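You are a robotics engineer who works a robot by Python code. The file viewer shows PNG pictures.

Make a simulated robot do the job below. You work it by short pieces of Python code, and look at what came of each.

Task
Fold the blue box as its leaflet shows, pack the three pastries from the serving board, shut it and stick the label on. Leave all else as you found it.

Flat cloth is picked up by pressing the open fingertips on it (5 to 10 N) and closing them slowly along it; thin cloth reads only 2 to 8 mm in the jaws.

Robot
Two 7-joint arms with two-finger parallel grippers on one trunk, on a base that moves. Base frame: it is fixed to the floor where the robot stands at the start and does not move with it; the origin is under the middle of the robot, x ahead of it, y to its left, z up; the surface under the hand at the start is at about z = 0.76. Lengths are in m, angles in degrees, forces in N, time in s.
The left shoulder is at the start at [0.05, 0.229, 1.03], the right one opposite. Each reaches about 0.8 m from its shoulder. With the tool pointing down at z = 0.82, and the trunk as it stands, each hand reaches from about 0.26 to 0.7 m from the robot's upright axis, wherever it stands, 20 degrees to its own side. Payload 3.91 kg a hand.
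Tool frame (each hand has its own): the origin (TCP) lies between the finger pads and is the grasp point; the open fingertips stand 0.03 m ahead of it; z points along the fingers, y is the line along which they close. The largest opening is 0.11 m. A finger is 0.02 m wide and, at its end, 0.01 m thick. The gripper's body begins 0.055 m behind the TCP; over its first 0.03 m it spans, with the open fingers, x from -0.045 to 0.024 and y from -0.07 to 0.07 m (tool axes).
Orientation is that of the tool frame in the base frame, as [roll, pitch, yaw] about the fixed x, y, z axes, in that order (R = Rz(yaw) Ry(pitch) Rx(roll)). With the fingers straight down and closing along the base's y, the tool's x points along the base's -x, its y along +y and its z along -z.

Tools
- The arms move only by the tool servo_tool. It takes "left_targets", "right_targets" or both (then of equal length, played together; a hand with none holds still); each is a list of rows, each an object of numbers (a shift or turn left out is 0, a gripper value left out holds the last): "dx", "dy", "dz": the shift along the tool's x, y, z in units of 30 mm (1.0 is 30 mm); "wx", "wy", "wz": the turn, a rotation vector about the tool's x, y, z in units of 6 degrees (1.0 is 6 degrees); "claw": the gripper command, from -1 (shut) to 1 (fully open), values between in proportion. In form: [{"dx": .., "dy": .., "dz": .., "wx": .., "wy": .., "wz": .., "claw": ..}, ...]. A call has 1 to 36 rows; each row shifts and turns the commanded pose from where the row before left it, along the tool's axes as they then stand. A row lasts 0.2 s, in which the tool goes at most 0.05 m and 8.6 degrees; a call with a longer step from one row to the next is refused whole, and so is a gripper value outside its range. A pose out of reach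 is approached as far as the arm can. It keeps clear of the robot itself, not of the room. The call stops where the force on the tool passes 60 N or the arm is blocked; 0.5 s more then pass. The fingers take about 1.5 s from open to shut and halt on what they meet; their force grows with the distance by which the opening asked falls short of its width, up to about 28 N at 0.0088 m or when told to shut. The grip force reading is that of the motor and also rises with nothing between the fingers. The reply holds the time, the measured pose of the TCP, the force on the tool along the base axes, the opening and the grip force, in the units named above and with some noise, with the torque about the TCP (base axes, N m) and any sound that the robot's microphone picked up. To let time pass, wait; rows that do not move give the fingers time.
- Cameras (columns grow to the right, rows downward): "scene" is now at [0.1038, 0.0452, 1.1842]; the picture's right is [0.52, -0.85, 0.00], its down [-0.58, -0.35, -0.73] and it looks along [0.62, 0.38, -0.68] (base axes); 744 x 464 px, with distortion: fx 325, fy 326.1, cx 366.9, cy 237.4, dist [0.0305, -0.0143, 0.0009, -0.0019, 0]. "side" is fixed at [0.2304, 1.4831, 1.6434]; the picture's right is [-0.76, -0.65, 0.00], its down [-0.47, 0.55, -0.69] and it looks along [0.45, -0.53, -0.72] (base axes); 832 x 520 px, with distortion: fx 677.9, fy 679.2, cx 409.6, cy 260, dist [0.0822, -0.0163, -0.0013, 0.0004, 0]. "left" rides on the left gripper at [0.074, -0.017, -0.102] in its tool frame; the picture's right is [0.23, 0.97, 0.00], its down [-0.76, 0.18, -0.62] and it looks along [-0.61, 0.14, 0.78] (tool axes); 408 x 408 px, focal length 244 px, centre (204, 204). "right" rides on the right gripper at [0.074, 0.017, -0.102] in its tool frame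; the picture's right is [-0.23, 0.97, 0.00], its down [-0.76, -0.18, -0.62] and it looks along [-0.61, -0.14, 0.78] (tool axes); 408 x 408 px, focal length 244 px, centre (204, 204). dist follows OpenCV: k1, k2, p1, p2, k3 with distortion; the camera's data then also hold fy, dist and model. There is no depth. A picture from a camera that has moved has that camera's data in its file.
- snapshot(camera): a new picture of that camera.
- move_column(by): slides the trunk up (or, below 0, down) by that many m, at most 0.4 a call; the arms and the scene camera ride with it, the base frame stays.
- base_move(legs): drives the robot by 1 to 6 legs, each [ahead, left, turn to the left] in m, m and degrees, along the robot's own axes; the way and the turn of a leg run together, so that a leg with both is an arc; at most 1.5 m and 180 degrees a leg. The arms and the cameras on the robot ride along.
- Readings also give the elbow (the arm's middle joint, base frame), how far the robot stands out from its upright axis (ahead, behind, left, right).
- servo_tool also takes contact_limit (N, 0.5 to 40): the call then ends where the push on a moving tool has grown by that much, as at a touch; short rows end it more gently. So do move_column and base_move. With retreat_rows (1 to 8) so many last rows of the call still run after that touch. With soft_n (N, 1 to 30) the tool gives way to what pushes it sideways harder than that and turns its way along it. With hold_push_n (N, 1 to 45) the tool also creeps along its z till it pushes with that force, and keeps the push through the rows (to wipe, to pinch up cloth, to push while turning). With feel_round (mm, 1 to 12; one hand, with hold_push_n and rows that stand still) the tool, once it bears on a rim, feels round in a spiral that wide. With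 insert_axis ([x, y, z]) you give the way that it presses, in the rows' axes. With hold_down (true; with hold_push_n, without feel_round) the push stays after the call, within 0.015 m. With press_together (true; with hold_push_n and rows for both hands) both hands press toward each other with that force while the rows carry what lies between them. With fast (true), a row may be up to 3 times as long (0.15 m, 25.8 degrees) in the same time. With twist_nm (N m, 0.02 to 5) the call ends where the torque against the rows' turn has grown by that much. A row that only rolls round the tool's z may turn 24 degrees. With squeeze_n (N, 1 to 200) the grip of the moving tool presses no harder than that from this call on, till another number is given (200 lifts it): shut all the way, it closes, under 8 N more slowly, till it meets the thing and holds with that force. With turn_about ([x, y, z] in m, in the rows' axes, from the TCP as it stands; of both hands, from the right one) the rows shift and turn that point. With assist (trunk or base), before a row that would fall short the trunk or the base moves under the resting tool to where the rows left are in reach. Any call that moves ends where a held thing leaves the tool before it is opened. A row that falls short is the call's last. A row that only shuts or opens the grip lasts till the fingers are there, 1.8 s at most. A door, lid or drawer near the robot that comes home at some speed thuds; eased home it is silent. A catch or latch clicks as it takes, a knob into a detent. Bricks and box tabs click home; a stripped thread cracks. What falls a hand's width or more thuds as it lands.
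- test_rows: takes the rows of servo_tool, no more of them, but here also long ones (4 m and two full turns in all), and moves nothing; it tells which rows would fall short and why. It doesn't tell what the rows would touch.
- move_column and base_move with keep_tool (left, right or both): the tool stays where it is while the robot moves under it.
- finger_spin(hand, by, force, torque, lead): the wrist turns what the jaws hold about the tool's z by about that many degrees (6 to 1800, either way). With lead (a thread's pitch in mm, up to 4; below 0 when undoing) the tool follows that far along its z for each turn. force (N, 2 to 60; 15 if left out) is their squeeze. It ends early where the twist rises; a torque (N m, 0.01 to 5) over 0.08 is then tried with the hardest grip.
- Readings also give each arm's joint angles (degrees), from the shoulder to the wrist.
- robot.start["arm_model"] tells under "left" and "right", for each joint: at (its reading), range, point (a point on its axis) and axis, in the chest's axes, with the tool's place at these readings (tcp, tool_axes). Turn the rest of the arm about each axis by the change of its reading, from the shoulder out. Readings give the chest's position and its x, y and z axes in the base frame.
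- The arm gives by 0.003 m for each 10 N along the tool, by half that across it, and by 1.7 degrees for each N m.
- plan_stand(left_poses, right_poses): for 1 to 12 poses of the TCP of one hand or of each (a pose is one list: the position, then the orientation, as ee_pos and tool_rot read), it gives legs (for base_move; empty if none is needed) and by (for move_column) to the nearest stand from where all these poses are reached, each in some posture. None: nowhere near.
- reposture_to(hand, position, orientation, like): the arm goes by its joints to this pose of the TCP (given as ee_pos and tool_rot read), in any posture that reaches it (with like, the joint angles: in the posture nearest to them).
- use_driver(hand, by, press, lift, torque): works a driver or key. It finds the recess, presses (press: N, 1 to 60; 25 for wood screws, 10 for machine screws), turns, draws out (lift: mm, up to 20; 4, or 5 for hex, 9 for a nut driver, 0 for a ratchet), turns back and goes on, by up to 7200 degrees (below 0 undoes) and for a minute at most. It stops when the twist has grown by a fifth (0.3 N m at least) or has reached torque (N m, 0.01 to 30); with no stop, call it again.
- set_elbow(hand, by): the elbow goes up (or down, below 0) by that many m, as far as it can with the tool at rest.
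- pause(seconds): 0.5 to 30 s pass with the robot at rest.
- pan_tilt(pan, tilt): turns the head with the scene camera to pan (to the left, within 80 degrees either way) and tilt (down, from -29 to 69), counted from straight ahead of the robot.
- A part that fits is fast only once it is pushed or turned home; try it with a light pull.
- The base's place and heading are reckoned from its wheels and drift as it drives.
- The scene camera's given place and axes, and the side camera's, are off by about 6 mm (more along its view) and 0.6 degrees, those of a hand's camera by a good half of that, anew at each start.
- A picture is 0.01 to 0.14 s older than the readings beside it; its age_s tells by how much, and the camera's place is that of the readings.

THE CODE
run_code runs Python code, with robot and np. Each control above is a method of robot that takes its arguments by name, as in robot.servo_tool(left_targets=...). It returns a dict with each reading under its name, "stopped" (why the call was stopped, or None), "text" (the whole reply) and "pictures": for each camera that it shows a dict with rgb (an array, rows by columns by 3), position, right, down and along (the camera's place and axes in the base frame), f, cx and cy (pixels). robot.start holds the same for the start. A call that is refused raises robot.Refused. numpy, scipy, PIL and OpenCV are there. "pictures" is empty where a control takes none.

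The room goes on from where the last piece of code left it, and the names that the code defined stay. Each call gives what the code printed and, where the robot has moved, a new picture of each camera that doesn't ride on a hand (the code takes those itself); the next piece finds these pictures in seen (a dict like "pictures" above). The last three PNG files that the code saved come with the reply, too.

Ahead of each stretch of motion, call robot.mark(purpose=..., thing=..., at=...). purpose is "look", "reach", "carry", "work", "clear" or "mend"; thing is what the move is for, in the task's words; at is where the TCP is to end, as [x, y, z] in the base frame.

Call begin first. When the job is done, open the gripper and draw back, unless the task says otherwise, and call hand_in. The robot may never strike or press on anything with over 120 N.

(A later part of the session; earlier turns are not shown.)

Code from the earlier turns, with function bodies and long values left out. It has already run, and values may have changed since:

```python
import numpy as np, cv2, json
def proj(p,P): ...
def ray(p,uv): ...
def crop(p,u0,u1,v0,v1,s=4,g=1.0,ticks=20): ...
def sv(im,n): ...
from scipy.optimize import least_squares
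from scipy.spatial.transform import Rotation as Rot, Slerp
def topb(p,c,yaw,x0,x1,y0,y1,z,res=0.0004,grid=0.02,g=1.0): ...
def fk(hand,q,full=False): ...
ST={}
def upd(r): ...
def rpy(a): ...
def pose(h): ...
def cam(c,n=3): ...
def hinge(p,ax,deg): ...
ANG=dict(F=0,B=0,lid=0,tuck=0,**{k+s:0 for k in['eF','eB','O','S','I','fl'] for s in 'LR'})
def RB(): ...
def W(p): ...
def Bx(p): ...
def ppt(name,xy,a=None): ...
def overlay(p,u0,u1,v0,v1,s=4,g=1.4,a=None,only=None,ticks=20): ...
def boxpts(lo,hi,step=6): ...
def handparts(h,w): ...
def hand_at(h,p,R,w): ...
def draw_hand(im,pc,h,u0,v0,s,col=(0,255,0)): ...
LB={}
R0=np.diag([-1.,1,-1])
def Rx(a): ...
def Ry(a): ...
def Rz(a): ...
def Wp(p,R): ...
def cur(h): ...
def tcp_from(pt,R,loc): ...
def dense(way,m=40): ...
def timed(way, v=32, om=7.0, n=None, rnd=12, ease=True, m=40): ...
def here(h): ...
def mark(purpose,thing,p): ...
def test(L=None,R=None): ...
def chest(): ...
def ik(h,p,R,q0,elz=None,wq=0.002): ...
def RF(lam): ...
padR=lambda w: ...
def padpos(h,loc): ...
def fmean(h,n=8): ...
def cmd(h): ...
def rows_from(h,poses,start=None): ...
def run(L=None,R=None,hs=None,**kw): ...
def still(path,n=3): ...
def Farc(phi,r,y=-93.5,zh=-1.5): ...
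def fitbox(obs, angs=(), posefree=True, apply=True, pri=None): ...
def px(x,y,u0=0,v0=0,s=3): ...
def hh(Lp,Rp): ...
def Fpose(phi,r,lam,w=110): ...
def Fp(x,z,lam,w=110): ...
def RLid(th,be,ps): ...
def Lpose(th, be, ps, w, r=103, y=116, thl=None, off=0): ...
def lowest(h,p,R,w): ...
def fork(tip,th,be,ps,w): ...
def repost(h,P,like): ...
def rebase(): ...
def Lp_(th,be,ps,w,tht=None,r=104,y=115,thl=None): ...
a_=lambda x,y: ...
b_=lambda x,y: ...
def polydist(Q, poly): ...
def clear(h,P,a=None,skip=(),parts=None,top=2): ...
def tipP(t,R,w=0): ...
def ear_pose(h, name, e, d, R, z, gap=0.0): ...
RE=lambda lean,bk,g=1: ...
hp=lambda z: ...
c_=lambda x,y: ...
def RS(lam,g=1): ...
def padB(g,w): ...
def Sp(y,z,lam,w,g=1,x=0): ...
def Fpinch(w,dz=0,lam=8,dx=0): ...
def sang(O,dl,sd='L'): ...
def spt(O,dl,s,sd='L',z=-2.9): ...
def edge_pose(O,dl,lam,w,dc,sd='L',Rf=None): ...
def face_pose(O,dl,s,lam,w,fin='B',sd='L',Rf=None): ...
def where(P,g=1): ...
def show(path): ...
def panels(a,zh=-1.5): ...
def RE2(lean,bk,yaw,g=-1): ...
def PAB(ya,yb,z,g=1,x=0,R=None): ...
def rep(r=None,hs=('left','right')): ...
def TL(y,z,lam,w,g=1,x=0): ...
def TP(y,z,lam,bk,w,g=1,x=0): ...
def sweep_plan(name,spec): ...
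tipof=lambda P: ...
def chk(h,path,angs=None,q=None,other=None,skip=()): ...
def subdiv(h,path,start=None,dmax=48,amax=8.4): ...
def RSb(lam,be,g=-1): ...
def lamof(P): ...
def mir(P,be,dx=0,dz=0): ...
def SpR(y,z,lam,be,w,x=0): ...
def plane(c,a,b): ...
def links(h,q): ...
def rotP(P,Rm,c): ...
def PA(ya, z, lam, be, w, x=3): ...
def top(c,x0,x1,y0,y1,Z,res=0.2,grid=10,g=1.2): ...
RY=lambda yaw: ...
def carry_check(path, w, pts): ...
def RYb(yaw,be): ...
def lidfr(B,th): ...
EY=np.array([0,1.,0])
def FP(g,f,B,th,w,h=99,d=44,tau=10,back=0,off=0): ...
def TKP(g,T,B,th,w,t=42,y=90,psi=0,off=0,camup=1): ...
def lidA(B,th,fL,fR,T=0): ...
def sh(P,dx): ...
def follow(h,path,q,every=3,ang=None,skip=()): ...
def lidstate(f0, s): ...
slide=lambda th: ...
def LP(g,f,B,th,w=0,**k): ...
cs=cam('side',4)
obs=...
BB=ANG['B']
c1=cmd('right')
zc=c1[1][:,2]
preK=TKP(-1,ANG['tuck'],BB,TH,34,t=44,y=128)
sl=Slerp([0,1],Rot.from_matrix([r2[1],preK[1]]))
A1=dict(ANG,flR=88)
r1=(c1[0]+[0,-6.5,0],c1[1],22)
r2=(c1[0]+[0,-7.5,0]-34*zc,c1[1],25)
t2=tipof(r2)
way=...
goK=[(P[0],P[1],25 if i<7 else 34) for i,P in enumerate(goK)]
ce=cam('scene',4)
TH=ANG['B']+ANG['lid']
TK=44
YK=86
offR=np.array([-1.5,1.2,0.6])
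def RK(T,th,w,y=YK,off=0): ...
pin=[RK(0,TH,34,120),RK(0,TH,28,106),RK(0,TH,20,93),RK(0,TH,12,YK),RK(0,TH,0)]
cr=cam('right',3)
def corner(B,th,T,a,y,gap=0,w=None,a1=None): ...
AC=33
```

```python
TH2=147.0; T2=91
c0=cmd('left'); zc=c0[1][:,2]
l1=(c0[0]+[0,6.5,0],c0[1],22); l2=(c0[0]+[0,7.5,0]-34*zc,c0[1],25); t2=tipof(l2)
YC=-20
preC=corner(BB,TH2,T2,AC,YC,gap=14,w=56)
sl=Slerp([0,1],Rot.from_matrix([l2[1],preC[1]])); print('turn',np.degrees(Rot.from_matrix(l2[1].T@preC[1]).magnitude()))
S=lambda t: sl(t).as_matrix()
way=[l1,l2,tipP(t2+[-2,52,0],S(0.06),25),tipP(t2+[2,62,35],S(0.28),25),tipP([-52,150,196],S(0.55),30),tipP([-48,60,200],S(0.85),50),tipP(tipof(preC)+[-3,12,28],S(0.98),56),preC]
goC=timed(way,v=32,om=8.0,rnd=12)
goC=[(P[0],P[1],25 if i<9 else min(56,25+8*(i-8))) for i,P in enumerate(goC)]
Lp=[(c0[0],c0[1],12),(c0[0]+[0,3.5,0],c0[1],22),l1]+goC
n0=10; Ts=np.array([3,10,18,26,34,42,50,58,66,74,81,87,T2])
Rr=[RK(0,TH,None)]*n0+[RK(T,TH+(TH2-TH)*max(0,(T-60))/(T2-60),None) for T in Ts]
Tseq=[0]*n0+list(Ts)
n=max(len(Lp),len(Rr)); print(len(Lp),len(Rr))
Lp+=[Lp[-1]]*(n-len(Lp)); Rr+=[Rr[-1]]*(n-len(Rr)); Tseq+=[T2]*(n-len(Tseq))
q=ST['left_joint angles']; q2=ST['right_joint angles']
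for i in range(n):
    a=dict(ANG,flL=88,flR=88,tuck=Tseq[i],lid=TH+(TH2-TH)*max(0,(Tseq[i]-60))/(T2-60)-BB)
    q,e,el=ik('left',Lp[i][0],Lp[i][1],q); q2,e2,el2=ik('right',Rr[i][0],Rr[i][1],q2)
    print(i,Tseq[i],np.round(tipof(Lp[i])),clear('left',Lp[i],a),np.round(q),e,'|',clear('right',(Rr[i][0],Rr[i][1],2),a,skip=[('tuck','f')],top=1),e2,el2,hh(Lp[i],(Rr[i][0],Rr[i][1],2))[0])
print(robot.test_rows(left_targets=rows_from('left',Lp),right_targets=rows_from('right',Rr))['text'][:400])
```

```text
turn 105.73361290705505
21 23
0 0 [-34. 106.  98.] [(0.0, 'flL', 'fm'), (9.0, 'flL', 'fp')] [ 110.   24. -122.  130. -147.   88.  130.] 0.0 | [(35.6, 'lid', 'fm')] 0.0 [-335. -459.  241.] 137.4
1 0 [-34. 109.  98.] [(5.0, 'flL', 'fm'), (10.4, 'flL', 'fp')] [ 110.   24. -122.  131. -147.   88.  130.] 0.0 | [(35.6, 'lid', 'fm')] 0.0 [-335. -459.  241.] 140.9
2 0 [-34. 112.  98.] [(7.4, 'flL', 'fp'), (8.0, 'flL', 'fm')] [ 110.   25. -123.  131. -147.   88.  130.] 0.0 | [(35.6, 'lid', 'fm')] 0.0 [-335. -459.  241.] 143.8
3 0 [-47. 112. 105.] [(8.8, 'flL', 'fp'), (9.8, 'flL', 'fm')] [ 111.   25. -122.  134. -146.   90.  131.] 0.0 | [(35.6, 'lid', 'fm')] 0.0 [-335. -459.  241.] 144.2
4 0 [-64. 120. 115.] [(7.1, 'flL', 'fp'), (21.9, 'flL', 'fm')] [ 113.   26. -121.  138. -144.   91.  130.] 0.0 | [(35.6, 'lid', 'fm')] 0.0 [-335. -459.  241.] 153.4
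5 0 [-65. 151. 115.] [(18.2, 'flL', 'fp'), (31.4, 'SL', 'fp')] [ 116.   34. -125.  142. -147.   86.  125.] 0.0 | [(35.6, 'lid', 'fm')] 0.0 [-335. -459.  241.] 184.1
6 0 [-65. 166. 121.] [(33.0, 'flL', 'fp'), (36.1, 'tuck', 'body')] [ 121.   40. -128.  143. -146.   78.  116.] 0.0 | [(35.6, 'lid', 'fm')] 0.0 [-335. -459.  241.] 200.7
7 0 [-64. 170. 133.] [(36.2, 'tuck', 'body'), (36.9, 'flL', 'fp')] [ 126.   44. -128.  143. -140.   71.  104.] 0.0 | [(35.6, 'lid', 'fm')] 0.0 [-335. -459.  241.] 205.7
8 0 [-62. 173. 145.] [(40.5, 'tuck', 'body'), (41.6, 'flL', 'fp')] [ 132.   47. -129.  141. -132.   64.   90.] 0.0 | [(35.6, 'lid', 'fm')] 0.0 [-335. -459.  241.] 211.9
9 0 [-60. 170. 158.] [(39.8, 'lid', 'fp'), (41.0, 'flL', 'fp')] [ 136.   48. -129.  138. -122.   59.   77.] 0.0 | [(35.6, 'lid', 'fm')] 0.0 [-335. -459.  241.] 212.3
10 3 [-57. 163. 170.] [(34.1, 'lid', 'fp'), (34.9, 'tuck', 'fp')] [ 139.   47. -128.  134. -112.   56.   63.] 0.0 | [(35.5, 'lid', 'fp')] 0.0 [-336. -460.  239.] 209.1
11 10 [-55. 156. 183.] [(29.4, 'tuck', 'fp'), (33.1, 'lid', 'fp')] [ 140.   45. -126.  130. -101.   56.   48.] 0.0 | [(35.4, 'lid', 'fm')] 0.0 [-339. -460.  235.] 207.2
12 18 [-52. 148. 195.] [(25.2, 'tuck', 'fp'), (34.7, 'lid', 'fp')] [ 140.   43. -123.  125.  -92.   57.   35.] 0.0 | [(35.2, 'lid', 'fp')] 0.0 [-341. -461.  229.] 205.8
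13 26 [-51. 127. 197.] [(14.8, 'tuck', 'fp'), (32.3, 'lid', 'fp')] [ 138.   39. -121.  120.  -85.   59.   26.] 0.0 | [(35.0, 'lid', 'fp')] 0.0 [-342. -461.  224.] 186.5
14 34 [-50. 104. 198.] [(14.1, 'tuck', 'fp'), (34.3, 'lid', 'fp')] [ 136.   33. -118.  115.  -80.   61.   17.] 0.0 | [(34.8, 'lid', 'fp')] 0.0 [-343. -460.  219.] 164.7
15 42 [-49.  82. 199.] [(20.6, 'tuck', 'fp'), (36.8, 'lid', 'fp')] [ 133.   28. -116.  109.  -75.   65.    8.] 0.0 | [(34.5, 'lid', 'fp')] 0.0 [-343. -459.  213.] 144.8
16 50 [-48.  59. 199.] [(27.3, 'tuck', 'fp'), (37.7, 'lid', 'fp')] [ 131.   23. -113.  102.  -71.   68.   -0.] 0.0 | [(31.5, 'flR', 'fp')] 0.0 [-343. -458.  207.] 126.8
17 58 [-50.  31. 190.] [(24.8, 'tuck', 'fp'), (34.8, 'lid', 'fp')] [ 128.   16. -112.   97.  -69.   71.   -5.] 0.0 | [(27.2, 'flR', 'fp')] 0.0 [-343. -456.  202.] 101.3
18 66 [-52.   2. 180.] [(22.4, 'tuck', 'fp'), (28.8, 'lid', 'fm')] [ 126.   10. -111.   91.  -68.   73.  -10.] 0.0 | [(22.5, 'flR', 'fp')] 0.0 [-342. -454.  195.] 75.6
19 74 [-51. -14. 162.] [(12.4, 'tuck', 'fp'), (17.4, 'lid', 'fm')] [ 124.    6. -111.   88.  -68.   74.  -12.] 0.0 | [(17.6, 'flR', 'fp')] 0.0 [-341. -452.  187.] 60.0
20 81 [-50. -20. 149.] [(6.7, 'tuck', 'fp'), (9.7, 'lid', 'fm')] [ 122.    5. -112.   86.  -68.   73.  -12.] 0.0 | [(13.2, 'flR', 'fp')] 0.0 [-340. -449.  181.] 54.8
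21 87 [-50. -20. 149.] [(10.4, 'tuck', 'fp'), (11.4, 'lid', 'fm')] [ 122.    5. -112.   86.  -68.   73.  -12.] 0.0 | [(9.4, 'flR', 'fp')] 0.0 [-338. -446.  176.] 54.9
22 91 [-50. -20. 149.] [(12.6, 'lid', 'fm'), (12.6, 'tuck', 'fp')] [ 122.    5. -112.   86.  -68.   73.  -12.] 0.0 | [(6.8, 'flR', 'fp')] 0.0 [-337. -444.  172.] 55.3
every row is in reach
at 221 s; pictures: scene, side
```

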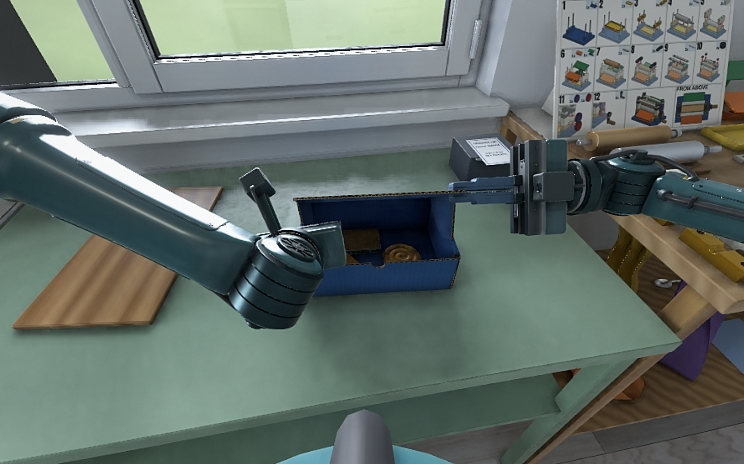

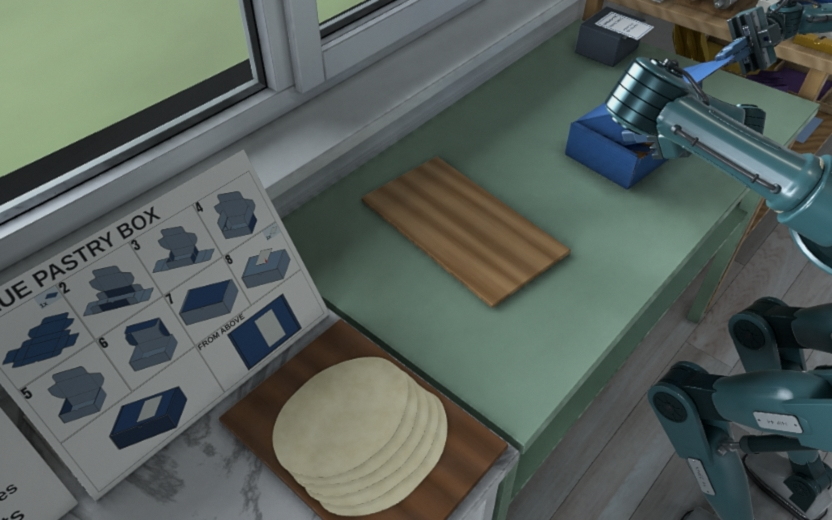

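```python
TH2=147.0; T2=94
def onlid(th,h,y,gap,R,w,B=None):
    H,u,n=lidfr(BB if B is None else B,th); p=H+h*u+y*EY-(1.4+gap)*n
    P=tipP(p,R,w); Hh=hand_at('left',*P); F=np.vstack([Hh['fp'],Hh['fm']])
    return (P[0]-n*((F-p)@n).max(),R,w)
RLv=Ry(-12)@Rz(180)@R0
hov=onlid(TH2,122,25,16,RLv,0)
sl=Slerp([0,1],Rot.from_matrix([l2[1],RLv])); S=lambda t: sl(t).as_matrix()
way=[l1,l2,tipP(t2+[0,46,4],S(0.12),25),tipP(t2+[10,52,45],S(0.5),25),tipP([-30,135,190],S(0.85),10),tipP([-22,70,188],RLv,0),hov]
goC=timed(way,v=30,om=8.0,rnd=12)
goC=[(P[0],P[1],25 if i<6 else 0) for i,P in enumerate(goC)]
Lp=[(c0[0],c0[1],12),(c0[0]+[0,3.5,0],c0[1],22),l1]+goC
n0=7; Ts=np.array([3,10,18,26,34,42,50,58,66,74,82,89,T2])
thT=lambda T: TH+(TH2-TH)*max(0,(T-60))/(T2-60)
Tseq=[0]*n0+list(Ts); n=max(len(Lp),len(Tseq)); print(len(Lp),len(Tseq))
Lp+=[Lp[-1]]*(n-len(Lp)); Tseq+=[T2]*(n-len(Tseq)); Rr=[RK(T,thT(T),None) for T in Tseq]
q=ST['left_joint angles']; ok=True
for i in range(n):
    a=dict(ANG,flL=88,flR=88,tuck=Tseq[i],lid=thT(Tseq[i])-BB)
    q,e,el=ik('left',Lp[i][0],Lp[i][1],q); PP=(Lp[i][0],Lp[i][1],25 if i<11 else Lp[i][2]); cc=clear('left',PP,a)
    print(i,Tseq[i],np.round(tipof(Lp[i])),cc,np.round(q),e)
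    if i>2 and cc[0][0]<6: ok=False
tr=robot.test_rows(left_targets=rows_from('left',Lp),right_targets=rows_from('right',Rr))['text']; print(tr[:300],ok)
if ok and tr.startswith('every'):
    mark('work','tuck flap of the lid',Rr[-1][0])
    r=run(L=still(Lp,2),R=still(Rr,2))
    ANG.update(flL=88,flR=88,tuck=T2,lid=TH2-BB)
    cr=cam('right',4); ce=cam('scene',4); cs=cam('side',4)
    sv(overlay(cr,0,408,0,300,3,g=1.5,ticks=40,only=['F','tuck','lid','OR','flR','SR']),'a.png'); sv(overlay(ce,240,560,130,340,4,g=1.4,only=['F','tuck','lid']),'b.png'); sv(overlay(cs,550,740,50,210,6,g=1.6,only=['F','tuck','lid','OL','flL']),'c.png')
```

```text
16 20
0 0 [-34. 106.  98.] [(2.9, 'flL', 'fm'), (10.8, 'SL', 'fm')] [ 110.   24. -122.  130. -147.   88.  130.] 0.0
1 0 [-34. 109.  98.] [(6.4, 'flL', 'fm'), (11.1, 'SL', 'fm')] [ 110.   24. -122.  131. -147.   88.  130.] 0.0
2 0 [-34. 112.  98.] [(8.9, 'flL', 'fp'), (9.4, 'flL', 'fm')] [ 110.   25. -123.  131. -147.   88.  130.] 0.0
3 0 [-46. 112. 104.] [(8.8, 'flL', 'fp'), (9.8, 'flL', 'fm')] [ 111.   25. -122.  133. -146.   89.  130.] 0.0
4 0 [-62. 118. 115.] [(6.6, 'flL', 'fp'), (18.9, 'flL', 'fm')] [ 113.   26. -120.  137. -144.   91.  131.] 0.0
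5 0 [-64. 144. 118.] [(12.3, 'flL', 'fp'), (23.1, 'tuck', 'body')] [ 116.   33. -121.  140. -142.   86.  126.] 0.0
6 0 [-62. 160. 127.] [(13.9, 'tuck', 'body'), (26.8, 'flL', 'fp')] [ 120.   39. -120.  139. -133.   80.  118.] 0.0
7 3 [-57. 162. 144.] [(17.0, 'tuck', 'body'), (29.6, 'flL', 'fp')] [ 123.   42. -116.  134. -119.   75.  106.] 0.0
8 10 [-53. 162. 160.] [(27.9, 'tuck', 'body'), (30.0, 'flL', 'fp')] [ 125.   43. -112.  128. -105.   74.   94.] 0.0
9 18 [-42. 150. 174.] [(18.4, 'lid', 'fp'), (21.0, 'flL', 'fp')] [ 124.   39. -109.  118.  -93.   76.   84.] 0.0
10 26 [-32. 136. 187.] [(17.3, 'lid', 'fp'), (18.9, 'tuck', 'fp')] [ 122.   35. -106.  107.  -83.   80.   75.] 0.0
11 34 [-27. 111. 189.] [(20.8, 'lid', 'fm'), (20.8, 'lid', 'fp')] [ 121.   30. -105.  100.  -79.   81.   72.] 0.0
12 42 [-24.  83. 188.] [(21.9, 'lid', 'fm'), (21.9, 'lid', 'fp')] [ 119.   24. -104.   94.  -76.   83.   71.] 0.0
13 50 [-20.  57. 181.] [(18.0, 'lid', 'fm'), (18.0, 'lid', 'fp')] [ 118.   19. -103.   89.  -75.   83.   71.] 0.0
14 58 [-16.  36. 169.] [(10.6, 'lid', 'fm'), (10.6, 'lid', 'fp')] [ 116.   15. -104.   86.  -76.   82.   72.] 0.0
15 66 [-15.  25. 162.] [(8.3, 'lid', 'fm'), (8.3, 'lid', 'fp')] [ 115.   13. -104.   84.  -76.   81.   72.] 0.0
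16 74 [-15.  25. 162.] [(10.5, 'lid', 'fm'), (10.5, 'lid', 'fp')] [ 115.   13. -104.   84.  -76.   81.   72.] 0.0
17 82 [-15.  25. 162.] [(12.7, 'lid', 'fm'), (12.7, 'lid', 'fp')] [ 115.   13. -104.   84.  -76.   81.   72.] 0.0
18 89 [-15.  25. 162.] [(14.6, 'lid', 'fm'), (14.6, 'lid', 'fp')] [ 115.   13. -104.   84.  -76.   81.   72.] 0.0
19 94 [-15.  25. 162.] [(16.0, 'lid', 'fm'), (16.0, 'lid', 'fp')] [ 115.   13. -104.   84.  -76.   81.   72.] 0.0
every row is in reach True
Traceback (most recent call last):
  File "code116", line 27, in <module>
    r=run(L=still(Lp,2),R=still(Rr,2))
  File "code16", line 19, in run
    r=upd(robot.servo_tool(**a,**kw))
          ~~~~~~~~~~~~~~~~^^^^^^^^^^
Refused: row 16 steps farther than a row can; nothing moved
at 221 s; pictures: scene, side
```

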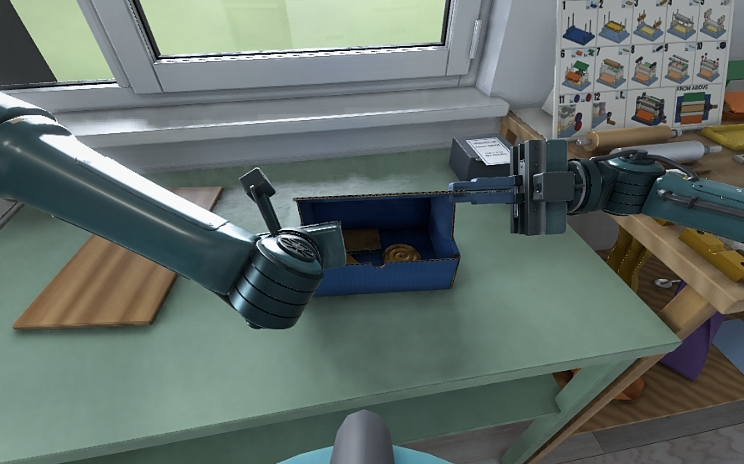

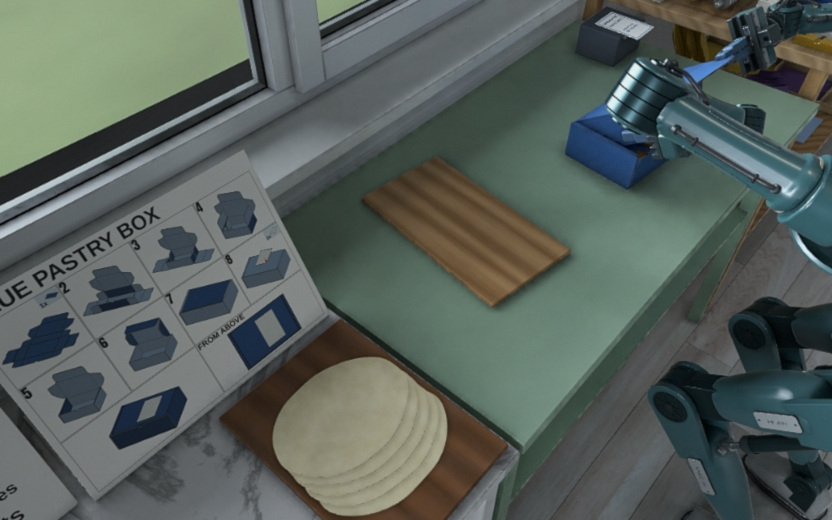

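```python
Ts=np.array([3,10,18,26,34,42,50,58,65,72,79,86,91,T2])
Tseq=[0]*n0+list(Ts); n=len(Tseq)
Lp=[(c0[0],c0[1],12),(c0[0]+[0,3.5,0],c0[1],22),l1]+goC
Lp+=[Lp[-1]]*(n-len(Lp)); Rr=[RK(T,thT(T),None) for T in Tseq]
mark('work','tuck flap of the lid',Rr[-1][0])
r=run(L=still(Lp,2),R=still(Rr,2))
ANG.update(flL=88,flR=88,tuck=T2,lid=TH2-BB)
cr=cam('right',4); ce=cam('scene',4); cs=cam('side',4)
sv(overlay(cr,0,408,0,300,3,g=1.5,ticks=40,only=['F','tuck','lid','OR','flR','SR']),'a.png'); sv(overlay(ce,240,560,130,340,4,g=1.4,only=['F','tuck','lid']),'b.png'); sv(overlay(cs,550,740,50,210,6,g=1.6,only=['F','tuck','lid','OL','flL']),'c.png')
```

```text
left meas-cmd [-0.2  0.3  0.7]
right meas-cmd [ 1.  -1.5 -1.6]
stopped: None
left: tcp [-21.   25.3 192.5] rot [  0.   12.3 179.7] w 0.2 g 20.5 F [-0.3 -0.1 -0.2] T [-0.03  0.01  0.01] q [118.2, 12.3, -107.8, 84.5, -73.0, 78.4, 71.1] elb [-183.  298.  408.]
right: tcp [ -73.2 -116.3  117.7] rot [ -89.    60.2 -179.4] w 1.9 g 28.1 F [0.4 0.6 0.2] T [-0.21  0.29  0.  ] q [57.0, 55.4, -71.0, 91.8, -14.1, 58.9, -69.5] elb [-336. -439.  170.]
t 226.0 chest z 1.0295
at 226 s; pictures: scene, side, a.png, b.png, c.png
```

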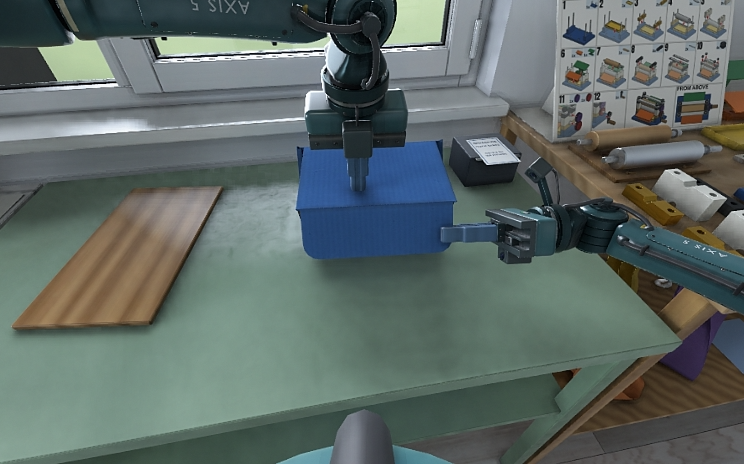

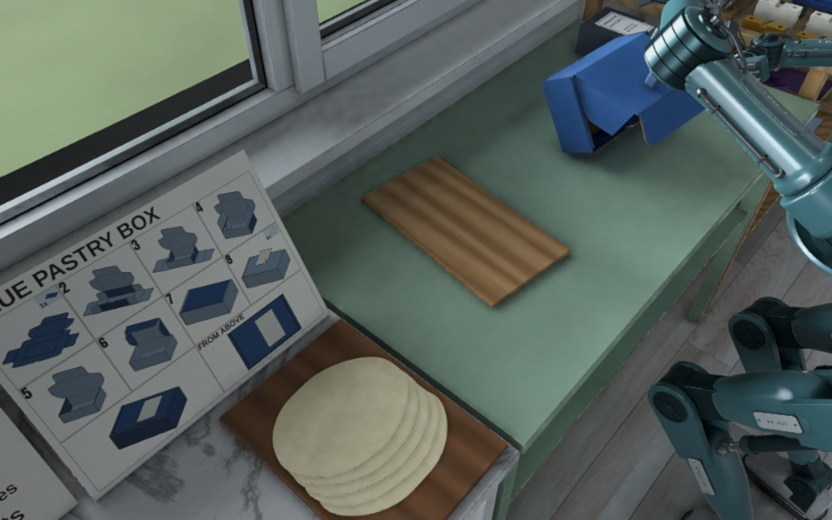

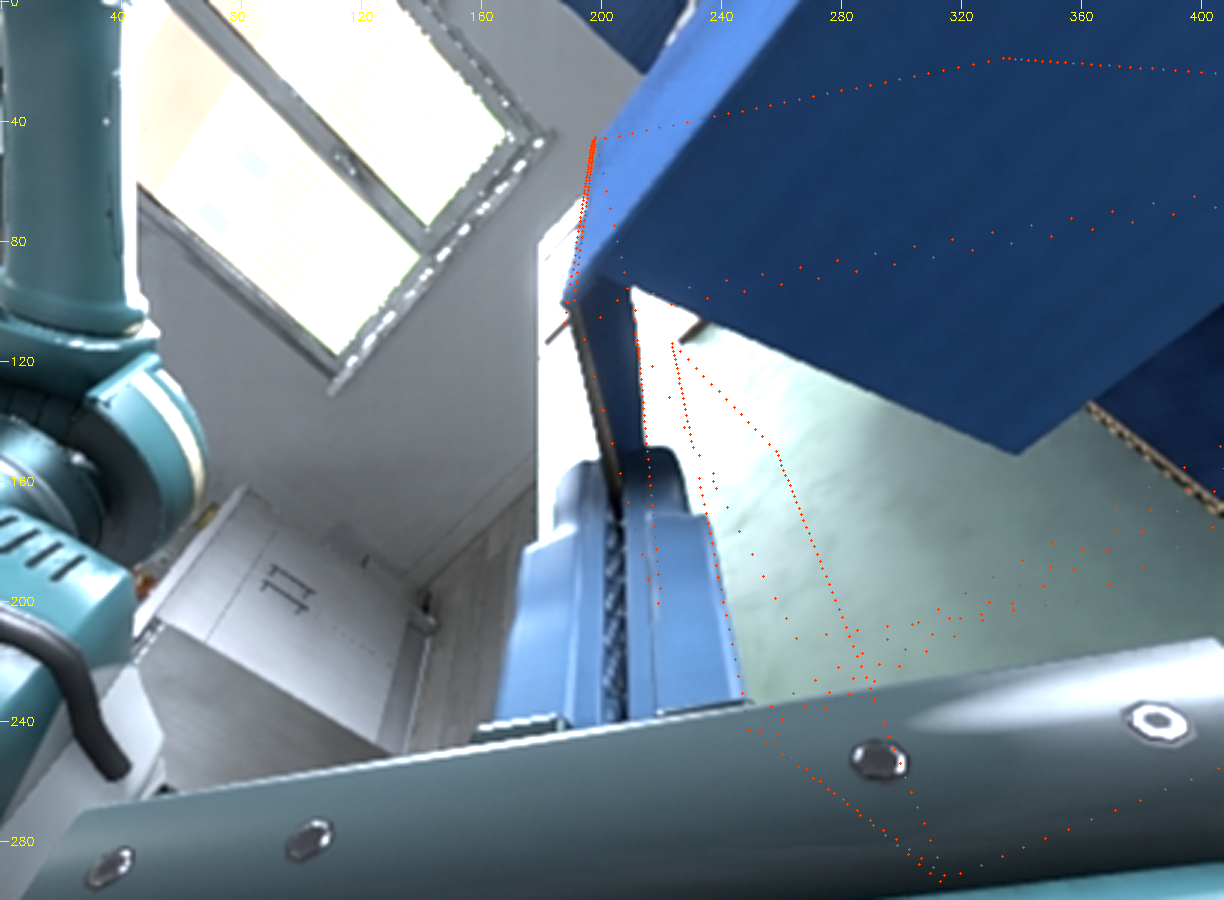

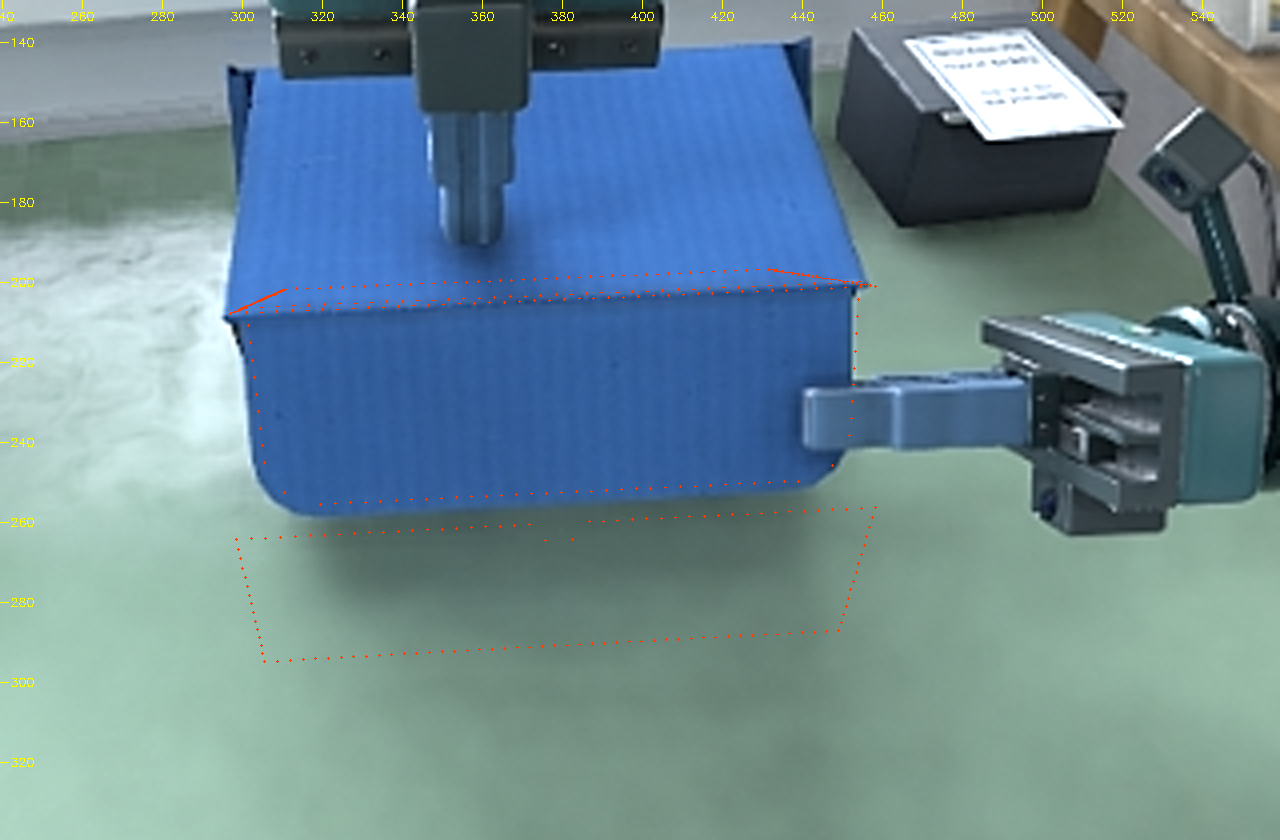

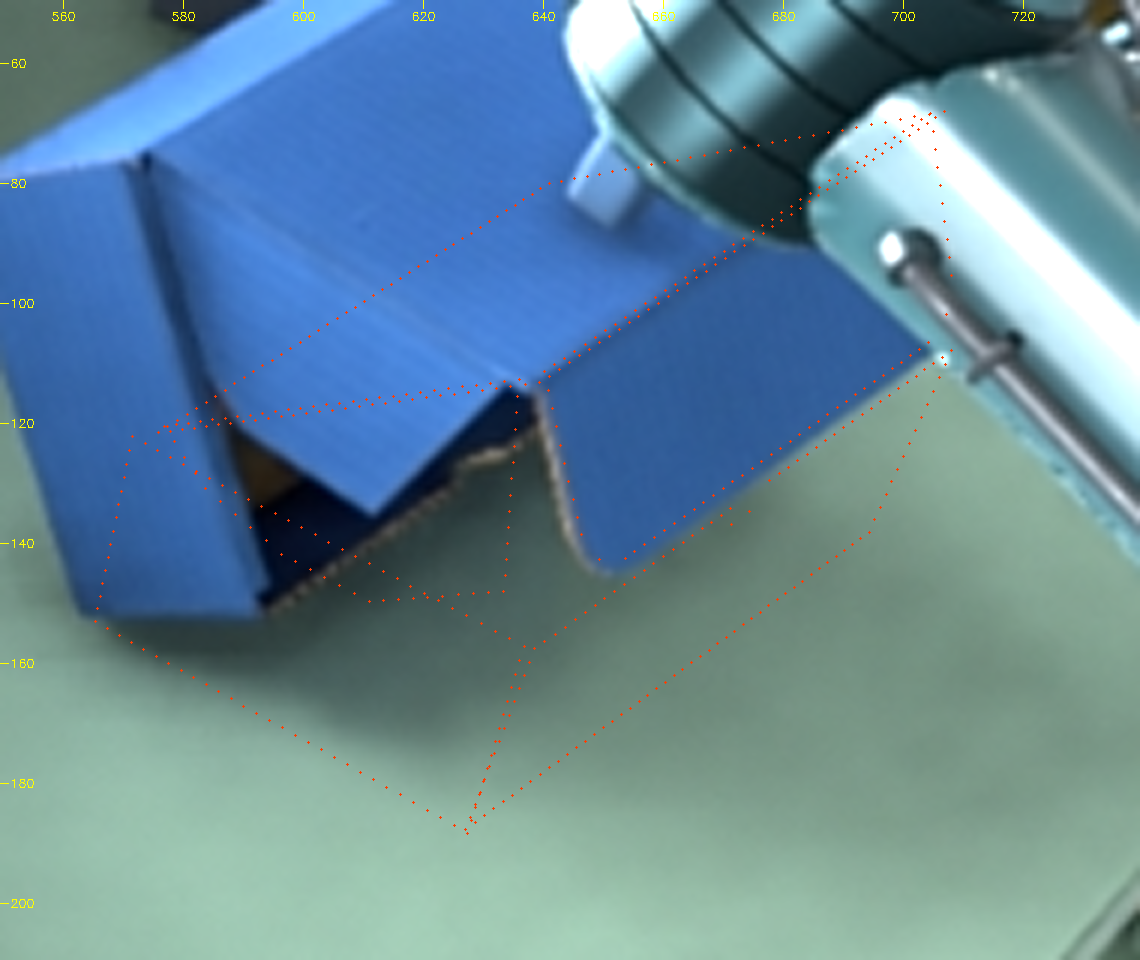

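```python
print(r['text'][-300:])
cs=cam('side',8); cl=cam('left',4); cr=cam('right',6); ce=cam('scene',6)
sv(crop(cs,520,740,10,190,6,g=1.7,ticks=20),'a.png'); sv(crop(cl,0,408,0,300,3,g=1.2,ticks=40),'b.png'); sv(crop(cr,150,408,0,240,4,g=2.4,ticks=20),'c.png')
```

```text
[280.0, -130.0]
trunk travel left (down, up): [-0.25, 0.253]
robot x, y, heading: [0.1186, 0.4011, -10.7]
stands out: [0.575, 0.295, 0.342, 0.541]
chest position: [0.1182, 0.3985, 1.0295]
chest axes: [[0.9823, -0.1871, -0.0002], [0.1871, 0.9823, 0.0], [0.0002, 0.0, 1.0]]
head pan, tilt: [-0.1, 42.0]
at 226 s; pictures: a.png, b.png, c.png
```

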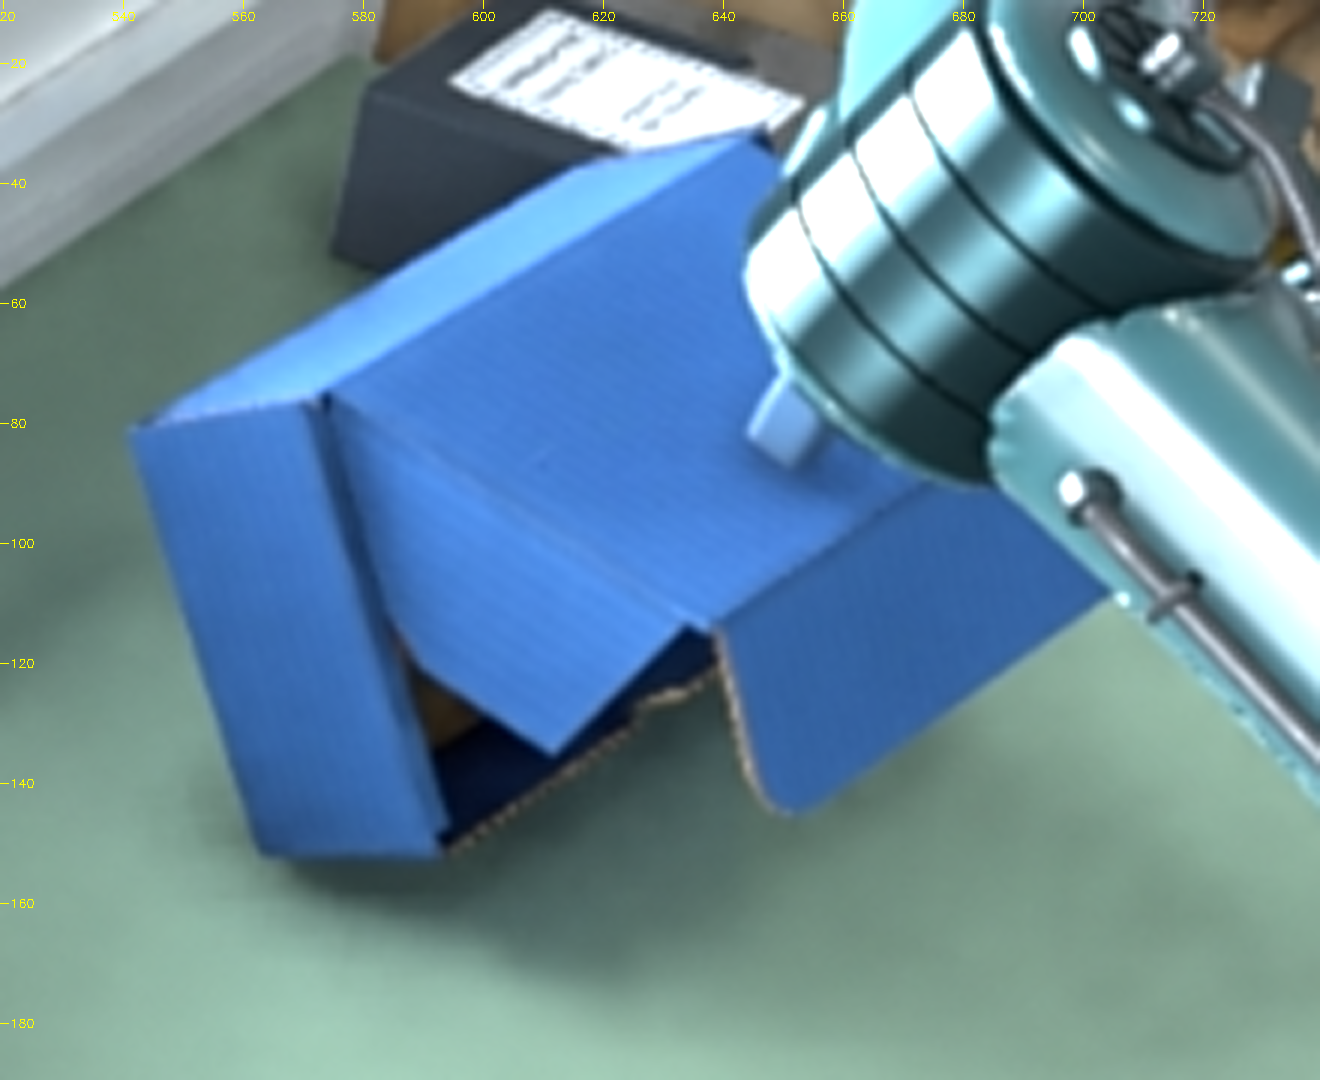

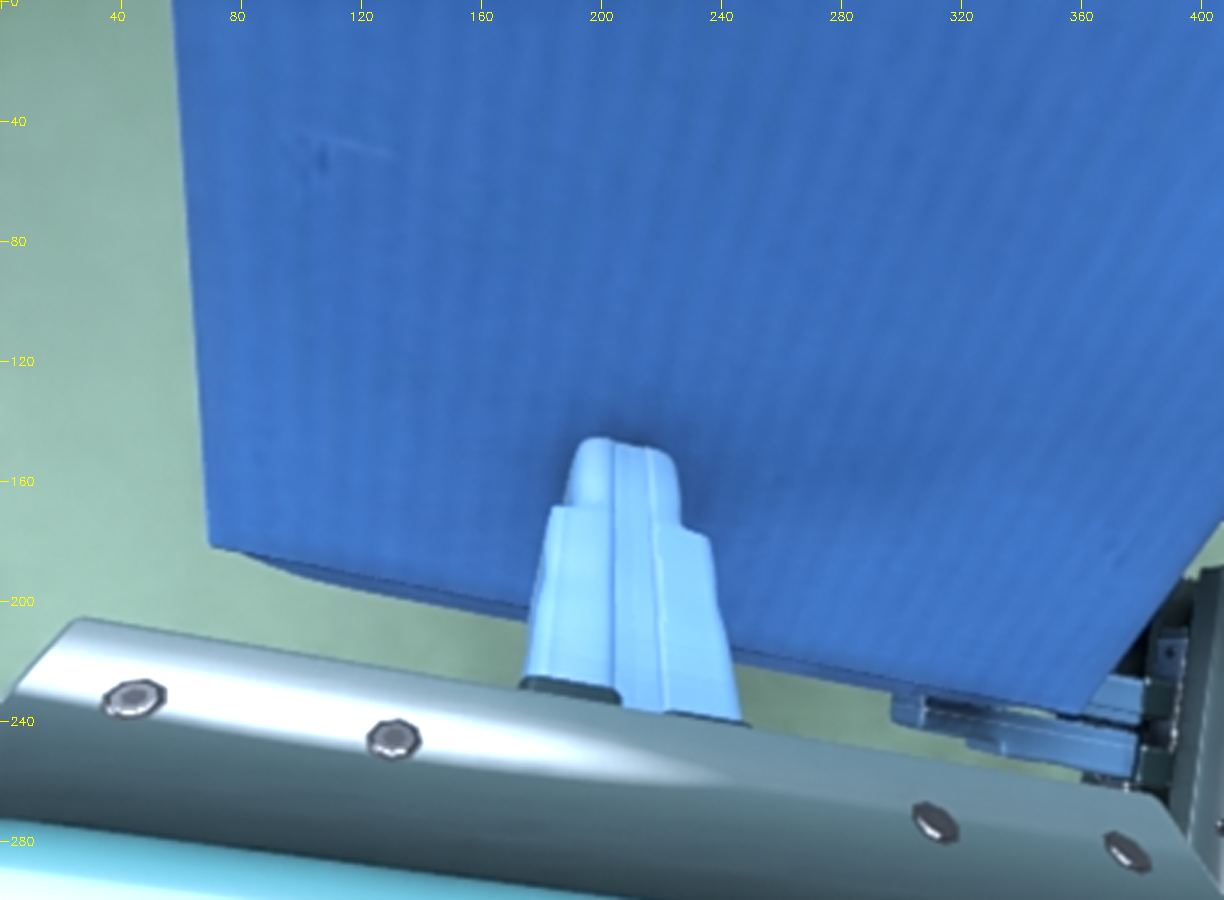

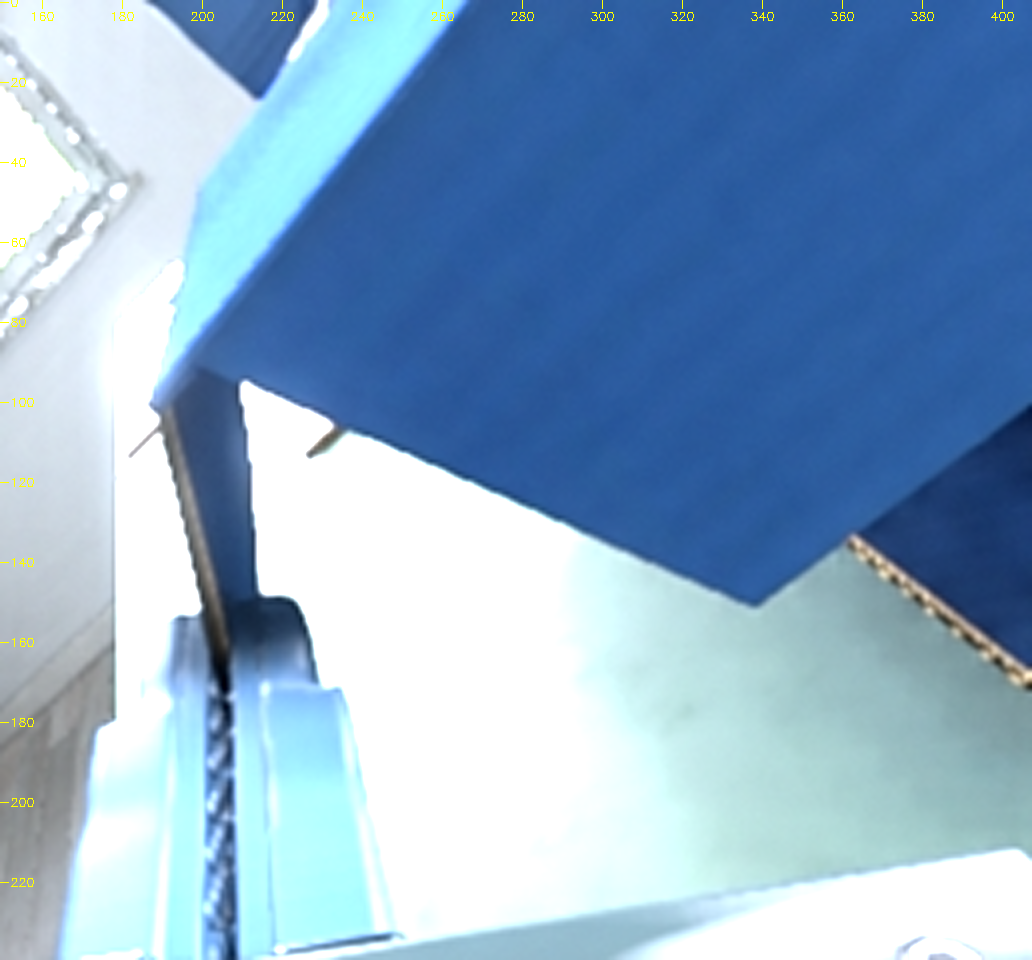

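```python
def fit6(obs,angs,x0,a0=None,pri=1e-3):
    a=dict(a0 or ANG)
    def T_(v): return Rz(v[3])@Ry(-v[4])@Rx(v[5]),np.array(v[:3])
    def f(v):
        for i,k in enumerate(angs): a[k]=v[6+i]
        PN=panels(a); Rm,t=T_(v); r=[]
        for o in obs:
            P=(PN[o[2]][0]@np.array([*o[3],1.]))[:3]
            r+=list((proj(o[0],W(t+Rm@P))[0]-np.array(o[1]))/(o[4] if len(o)>4 else 1))
        return np.r_[r,v[5]*0.3,(v-x0)*pri]
    s=least_squares(f,x0); f(s.x)
    print('t',np.round(s.x[:3],1),'yaw,pitch,roll',np.round(s.x[3:6],1),{k:round(a[k],1) for k in angs},'res',np.round(s.fun[:2*len(obs)],1))
    return T_(s.x),a
S_=lambda x,y: px(x,y,520,10,6); E_=lambda x,y: px(x,y,240,130,4)
obs=[(cs,S_(131,428),'OL',(77,120,-3)),(cs,S_(312,400),'OL',(77,197,-3)),(cs,S_(262,855),'OL',(-77,120,-3)),(cs,S_(438,855),'OL',(-77,197,-3)),
(cs,S_(332,398),'lid',(154,110,-3)),(cs,S_(712,632),'lid',(304,110,-3)),(cs,S_(553,755),'flL',(272,177,-3)),(cs,S_(790,815),'tuck',(369,99,-1.5),2),
(ce,E_(226,317),'lid',(304,110,-3)),(ce,E_(866,284),'lid',(304,-110,-3)),(ce,E_(229,66),'OL',(77,197,-3)),(ce,E_(811,38),'OR',(77,-197,-3)),
(cr,px(755,607,150,0,4),'flR',(272,-177,-3)),(cr,px(152,404,150,0,4),'lid',(304,-110,-3)),(cl,px(210,545,0,0,3),'lid',(304,110,-3),2),(cl,px(1082,712,0,0,3),'lid',(304,-110,-3),2)]
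(Rm,tm),aT=fit6(obs,('B','lid','tuck','flL','flR'),np.array([110,0,65,0,55,0,90,42,55,88,88.]))
def P3(name,xyz,a=None): return tm+Rm@(panels(a or aT)[name][0]@np.array([*xyz,1.]))[:3]
for nm,n,x in(('front-bottom','base',(-78,0,-3)),('back-bottom','base',(78,0,-3)),('hinge','lid',(154,0,-1.5)),('crease','lid',(304,0,-1.5)),('tuck tip','tuck',(374,0,-1.5)),('front top','F',(-153.5,30,-1.5))): print(nm,np.round(P3(n,x),1))
print('R tip',np.round(tipof(here('right')),1),'L tip',np.round(tipof(here('left')),1))
print('dispenser',np.round(Bx(LB['dbn'])),np.round(Bx(LB['nl'])))
```

```text
t [121.9  -0.5  65.5] yaw,pitch,roll [ 1.5 57.3 -1.9] {'B': np.float64(92.4), 'lid': np.float64(35.9), 'tuck': np.float64(50.1), 'flL': np.float64(87.9), 'flR': np.float64(89.9)} res [-0.8  1.4 -2.4  0.7 -0.2  0.6 -1.  -1.2 -0.9 -0.6 -0.2 -0.5 -0.  -0.  -0.  -0.1  0.4 -0.1  1.2 -0.8 -0.7  0.1  0.3 -0.3  0.5 -0.5 -0.8  1.5 -1.1
  0.9  0.9 -0.1]
front-bottom [82.3 -1.7 -1.8]
back-bottom [166.6   0.6 129.5]
hinge [ 98.3   1.4 168.3]
crease [-51.    1.4 154. ]
tuck tip [-90.5   0.4  96.2]
front top [15.1 29.1 37.1]
R tip [-73.1 -86.3 117.4] L tip [-14.6  25.2 163.2]
dispenser [ 212. -225.    1.] [ 180. -247.   72.]
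at 226 s; pictures: none, as the robot has not moved
```

```python
def onbox(c,uv,z):
    o=Rm.T@(Bx(np.array(c['position']))-tm); v=Rm.T@(RB().T@ray(c,uv)[0]); return o+v*(z-o[2])/v[2]
cs=cam('side',24)
sv(crop(cs,575,635,105,160,18,g=3.0,ticks=10),'a.png')
for uv in (S_(436,747),S_(478,722),S_(420,680)):
    print([np.round(onbox(cs,uv,z)) for z in (0,14)])
```

```text
[array([-79.,  27.,   0.]), array([-73.,  42.,  14.])]
[array([-80.,   3.,   0.]), array([-74.,  19.,  14.])]
[array([-54.,  25.,   0.]), array([-48.,  40.,  14.])]
at 226 s; pictures: a.png
```

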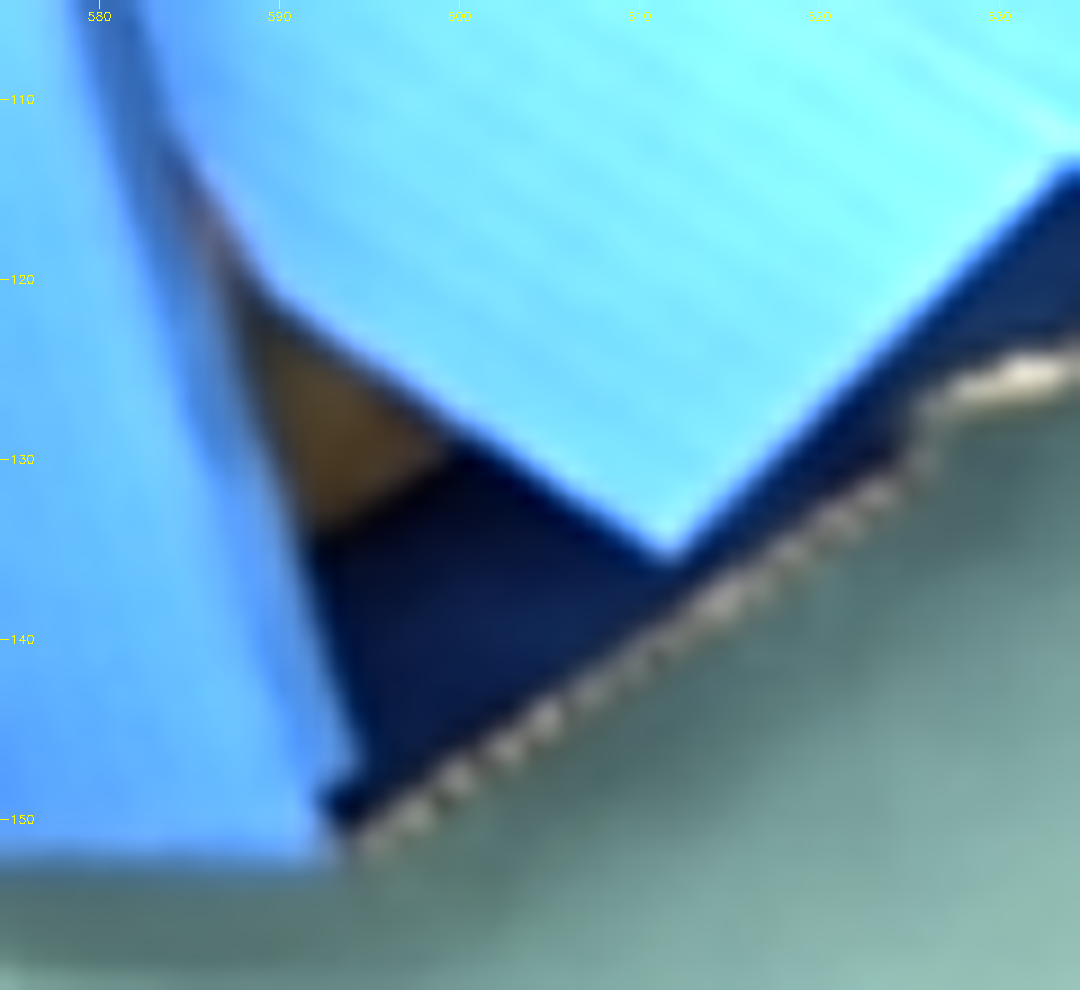

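```python
def r2(a): a=np.radians(a); return np.array([[np.cos(a),-np.sin(a)],[np.sin(a),np.cos(a)]])
def chain(E,phi,Lc,T,B=92.4):
    # 2D (X,Z); E = front-bottom edge
    Rp=r2(phi); loc=lambda x,z: np.array(E)+Rp@np.array([x+78,z+3])
    Hh=loc(77+77*np.cos(np.radians(B)),-1.5+77*np.sin(np.radians(B)))
    th=phi+B+Lc; C=Hh+r2(th)@[150,0]; return Hh,C,th+T,loc
cr2=lambda r,F: r[0]*F[1]-r[1]*F[0]
def statics(phi,Lc,T,Wp_=1.3,Mf=0.08,kt=0.22/25):
    E=np.array([82,-3.]); Hh,C,tht,loc=chain(E,phi,Lc,T)
    loads=[(loc(0,27),0.98),(loc(-25,8),Wp_)]
    Ml=0.25*(Lc-26)/26+Mf; Mt=kt*(T-25)
    # springs turn the proximal body the same way as the fold (+ = CCW in X,Z)
    A=np.array([[-(E-Hh)[1],(E-Hh)[0]],[-(E-C)[1],(E-C)[0]]])/1000
    b=-np.array([Ml+sum(cr2((p-Hh)/1000,[0,-w]) for p,w in loads),Mt+sum(cr2((p-C)/1000,[0,-w]) for p,w in loads+[((Hh+C)/2,0.36)])])
    return np.linalg.solve(A,b)
print('now f,N',np.round(statics(57.3,36,50,Mf=-0.02),2))
for phi,Lc in ((57,36),(48,38),(38,40),(28,42),(18,44),(8,46),(0,48)):
    print(phi,Lc,[(T,*np.round(statics(phi,Lc,T),1)) for T in (50,42,35,28,20)])
```

```text
now f,N [-0.28  1.47]
57 36 [(50, np.float64(-0.8), np.float64(2.1)), (42, np.float64(-0.8), np.float64(2.6)), (35, np.float64(-0.7), np.float64(3.0)), (28, np.float64(-0.7), np.float64(3.4)), (20, np.float64(-0.6), np.float64(3.9))]
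48 38 [(50, np.float64(-0.8), np.float64(2.3)), (42, np.float64(-0.7), np.float64(2.8)), (35, np.float64(-0.6), np.float64(3.2)), (28, np.float64(-0.4), np.float64(3.6)), (20, np.float64(-0.3), np.float64(4.1))]
38 40 [(50, np.float64(-0.7), np.float64(2.5)), (42, np.float64(-0.5), np.float64(3.0)), (35, np.float64(-0.3), np.float64(3.4)), (28, np.float64(-0.1), np.float64(3.8)), (20, np.float64(0.1), np.float64(4.2))]
28 42 [(50, np.float64(-0.6), np.float64(2.7)), (42, np.float64(-0.3), np.float64(3.1)), (35, np.float64(-0.1), np.float64(3.5)), (28, np.float64(0.2), np.float64(3.9)), (20, np.float64(0.5), np.float64(4.3))]
18 44 [(50, np.float64(-0.4), np.float64(2.9)), (42, np.float64(-0.1), np.float64(3.3)), (35, np.float64(0.2), np.float64(3.6)), (28, np.float64(0.5), np.float64(3.9)), (20, np.float64(0.9), np.float64(4.2))]
8 46 [(50, np.float64(-0.3), np.float64(3.1)), (42, np.float64(0.1), np.float64(3.3)), (35, np.float64(0.5), np.float64(3.6)), (28, np.float64(0.9), np.float64(3.9)), (20, np.float64(1.3), np.float64(4.1))]
0 48 [(50, np.float64(-0.1), np.float64(3.2)), (42, np.float64(0.3), np.float64(3.4)), (35, np.float64(0.7), np.float64(3.6)), (28, np.float64(1.1), np.float64(3.8)), (20, np.float64(1.6), np.float64(4.1))]
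at 226 s; pictures: none, as the robot has not moved
```

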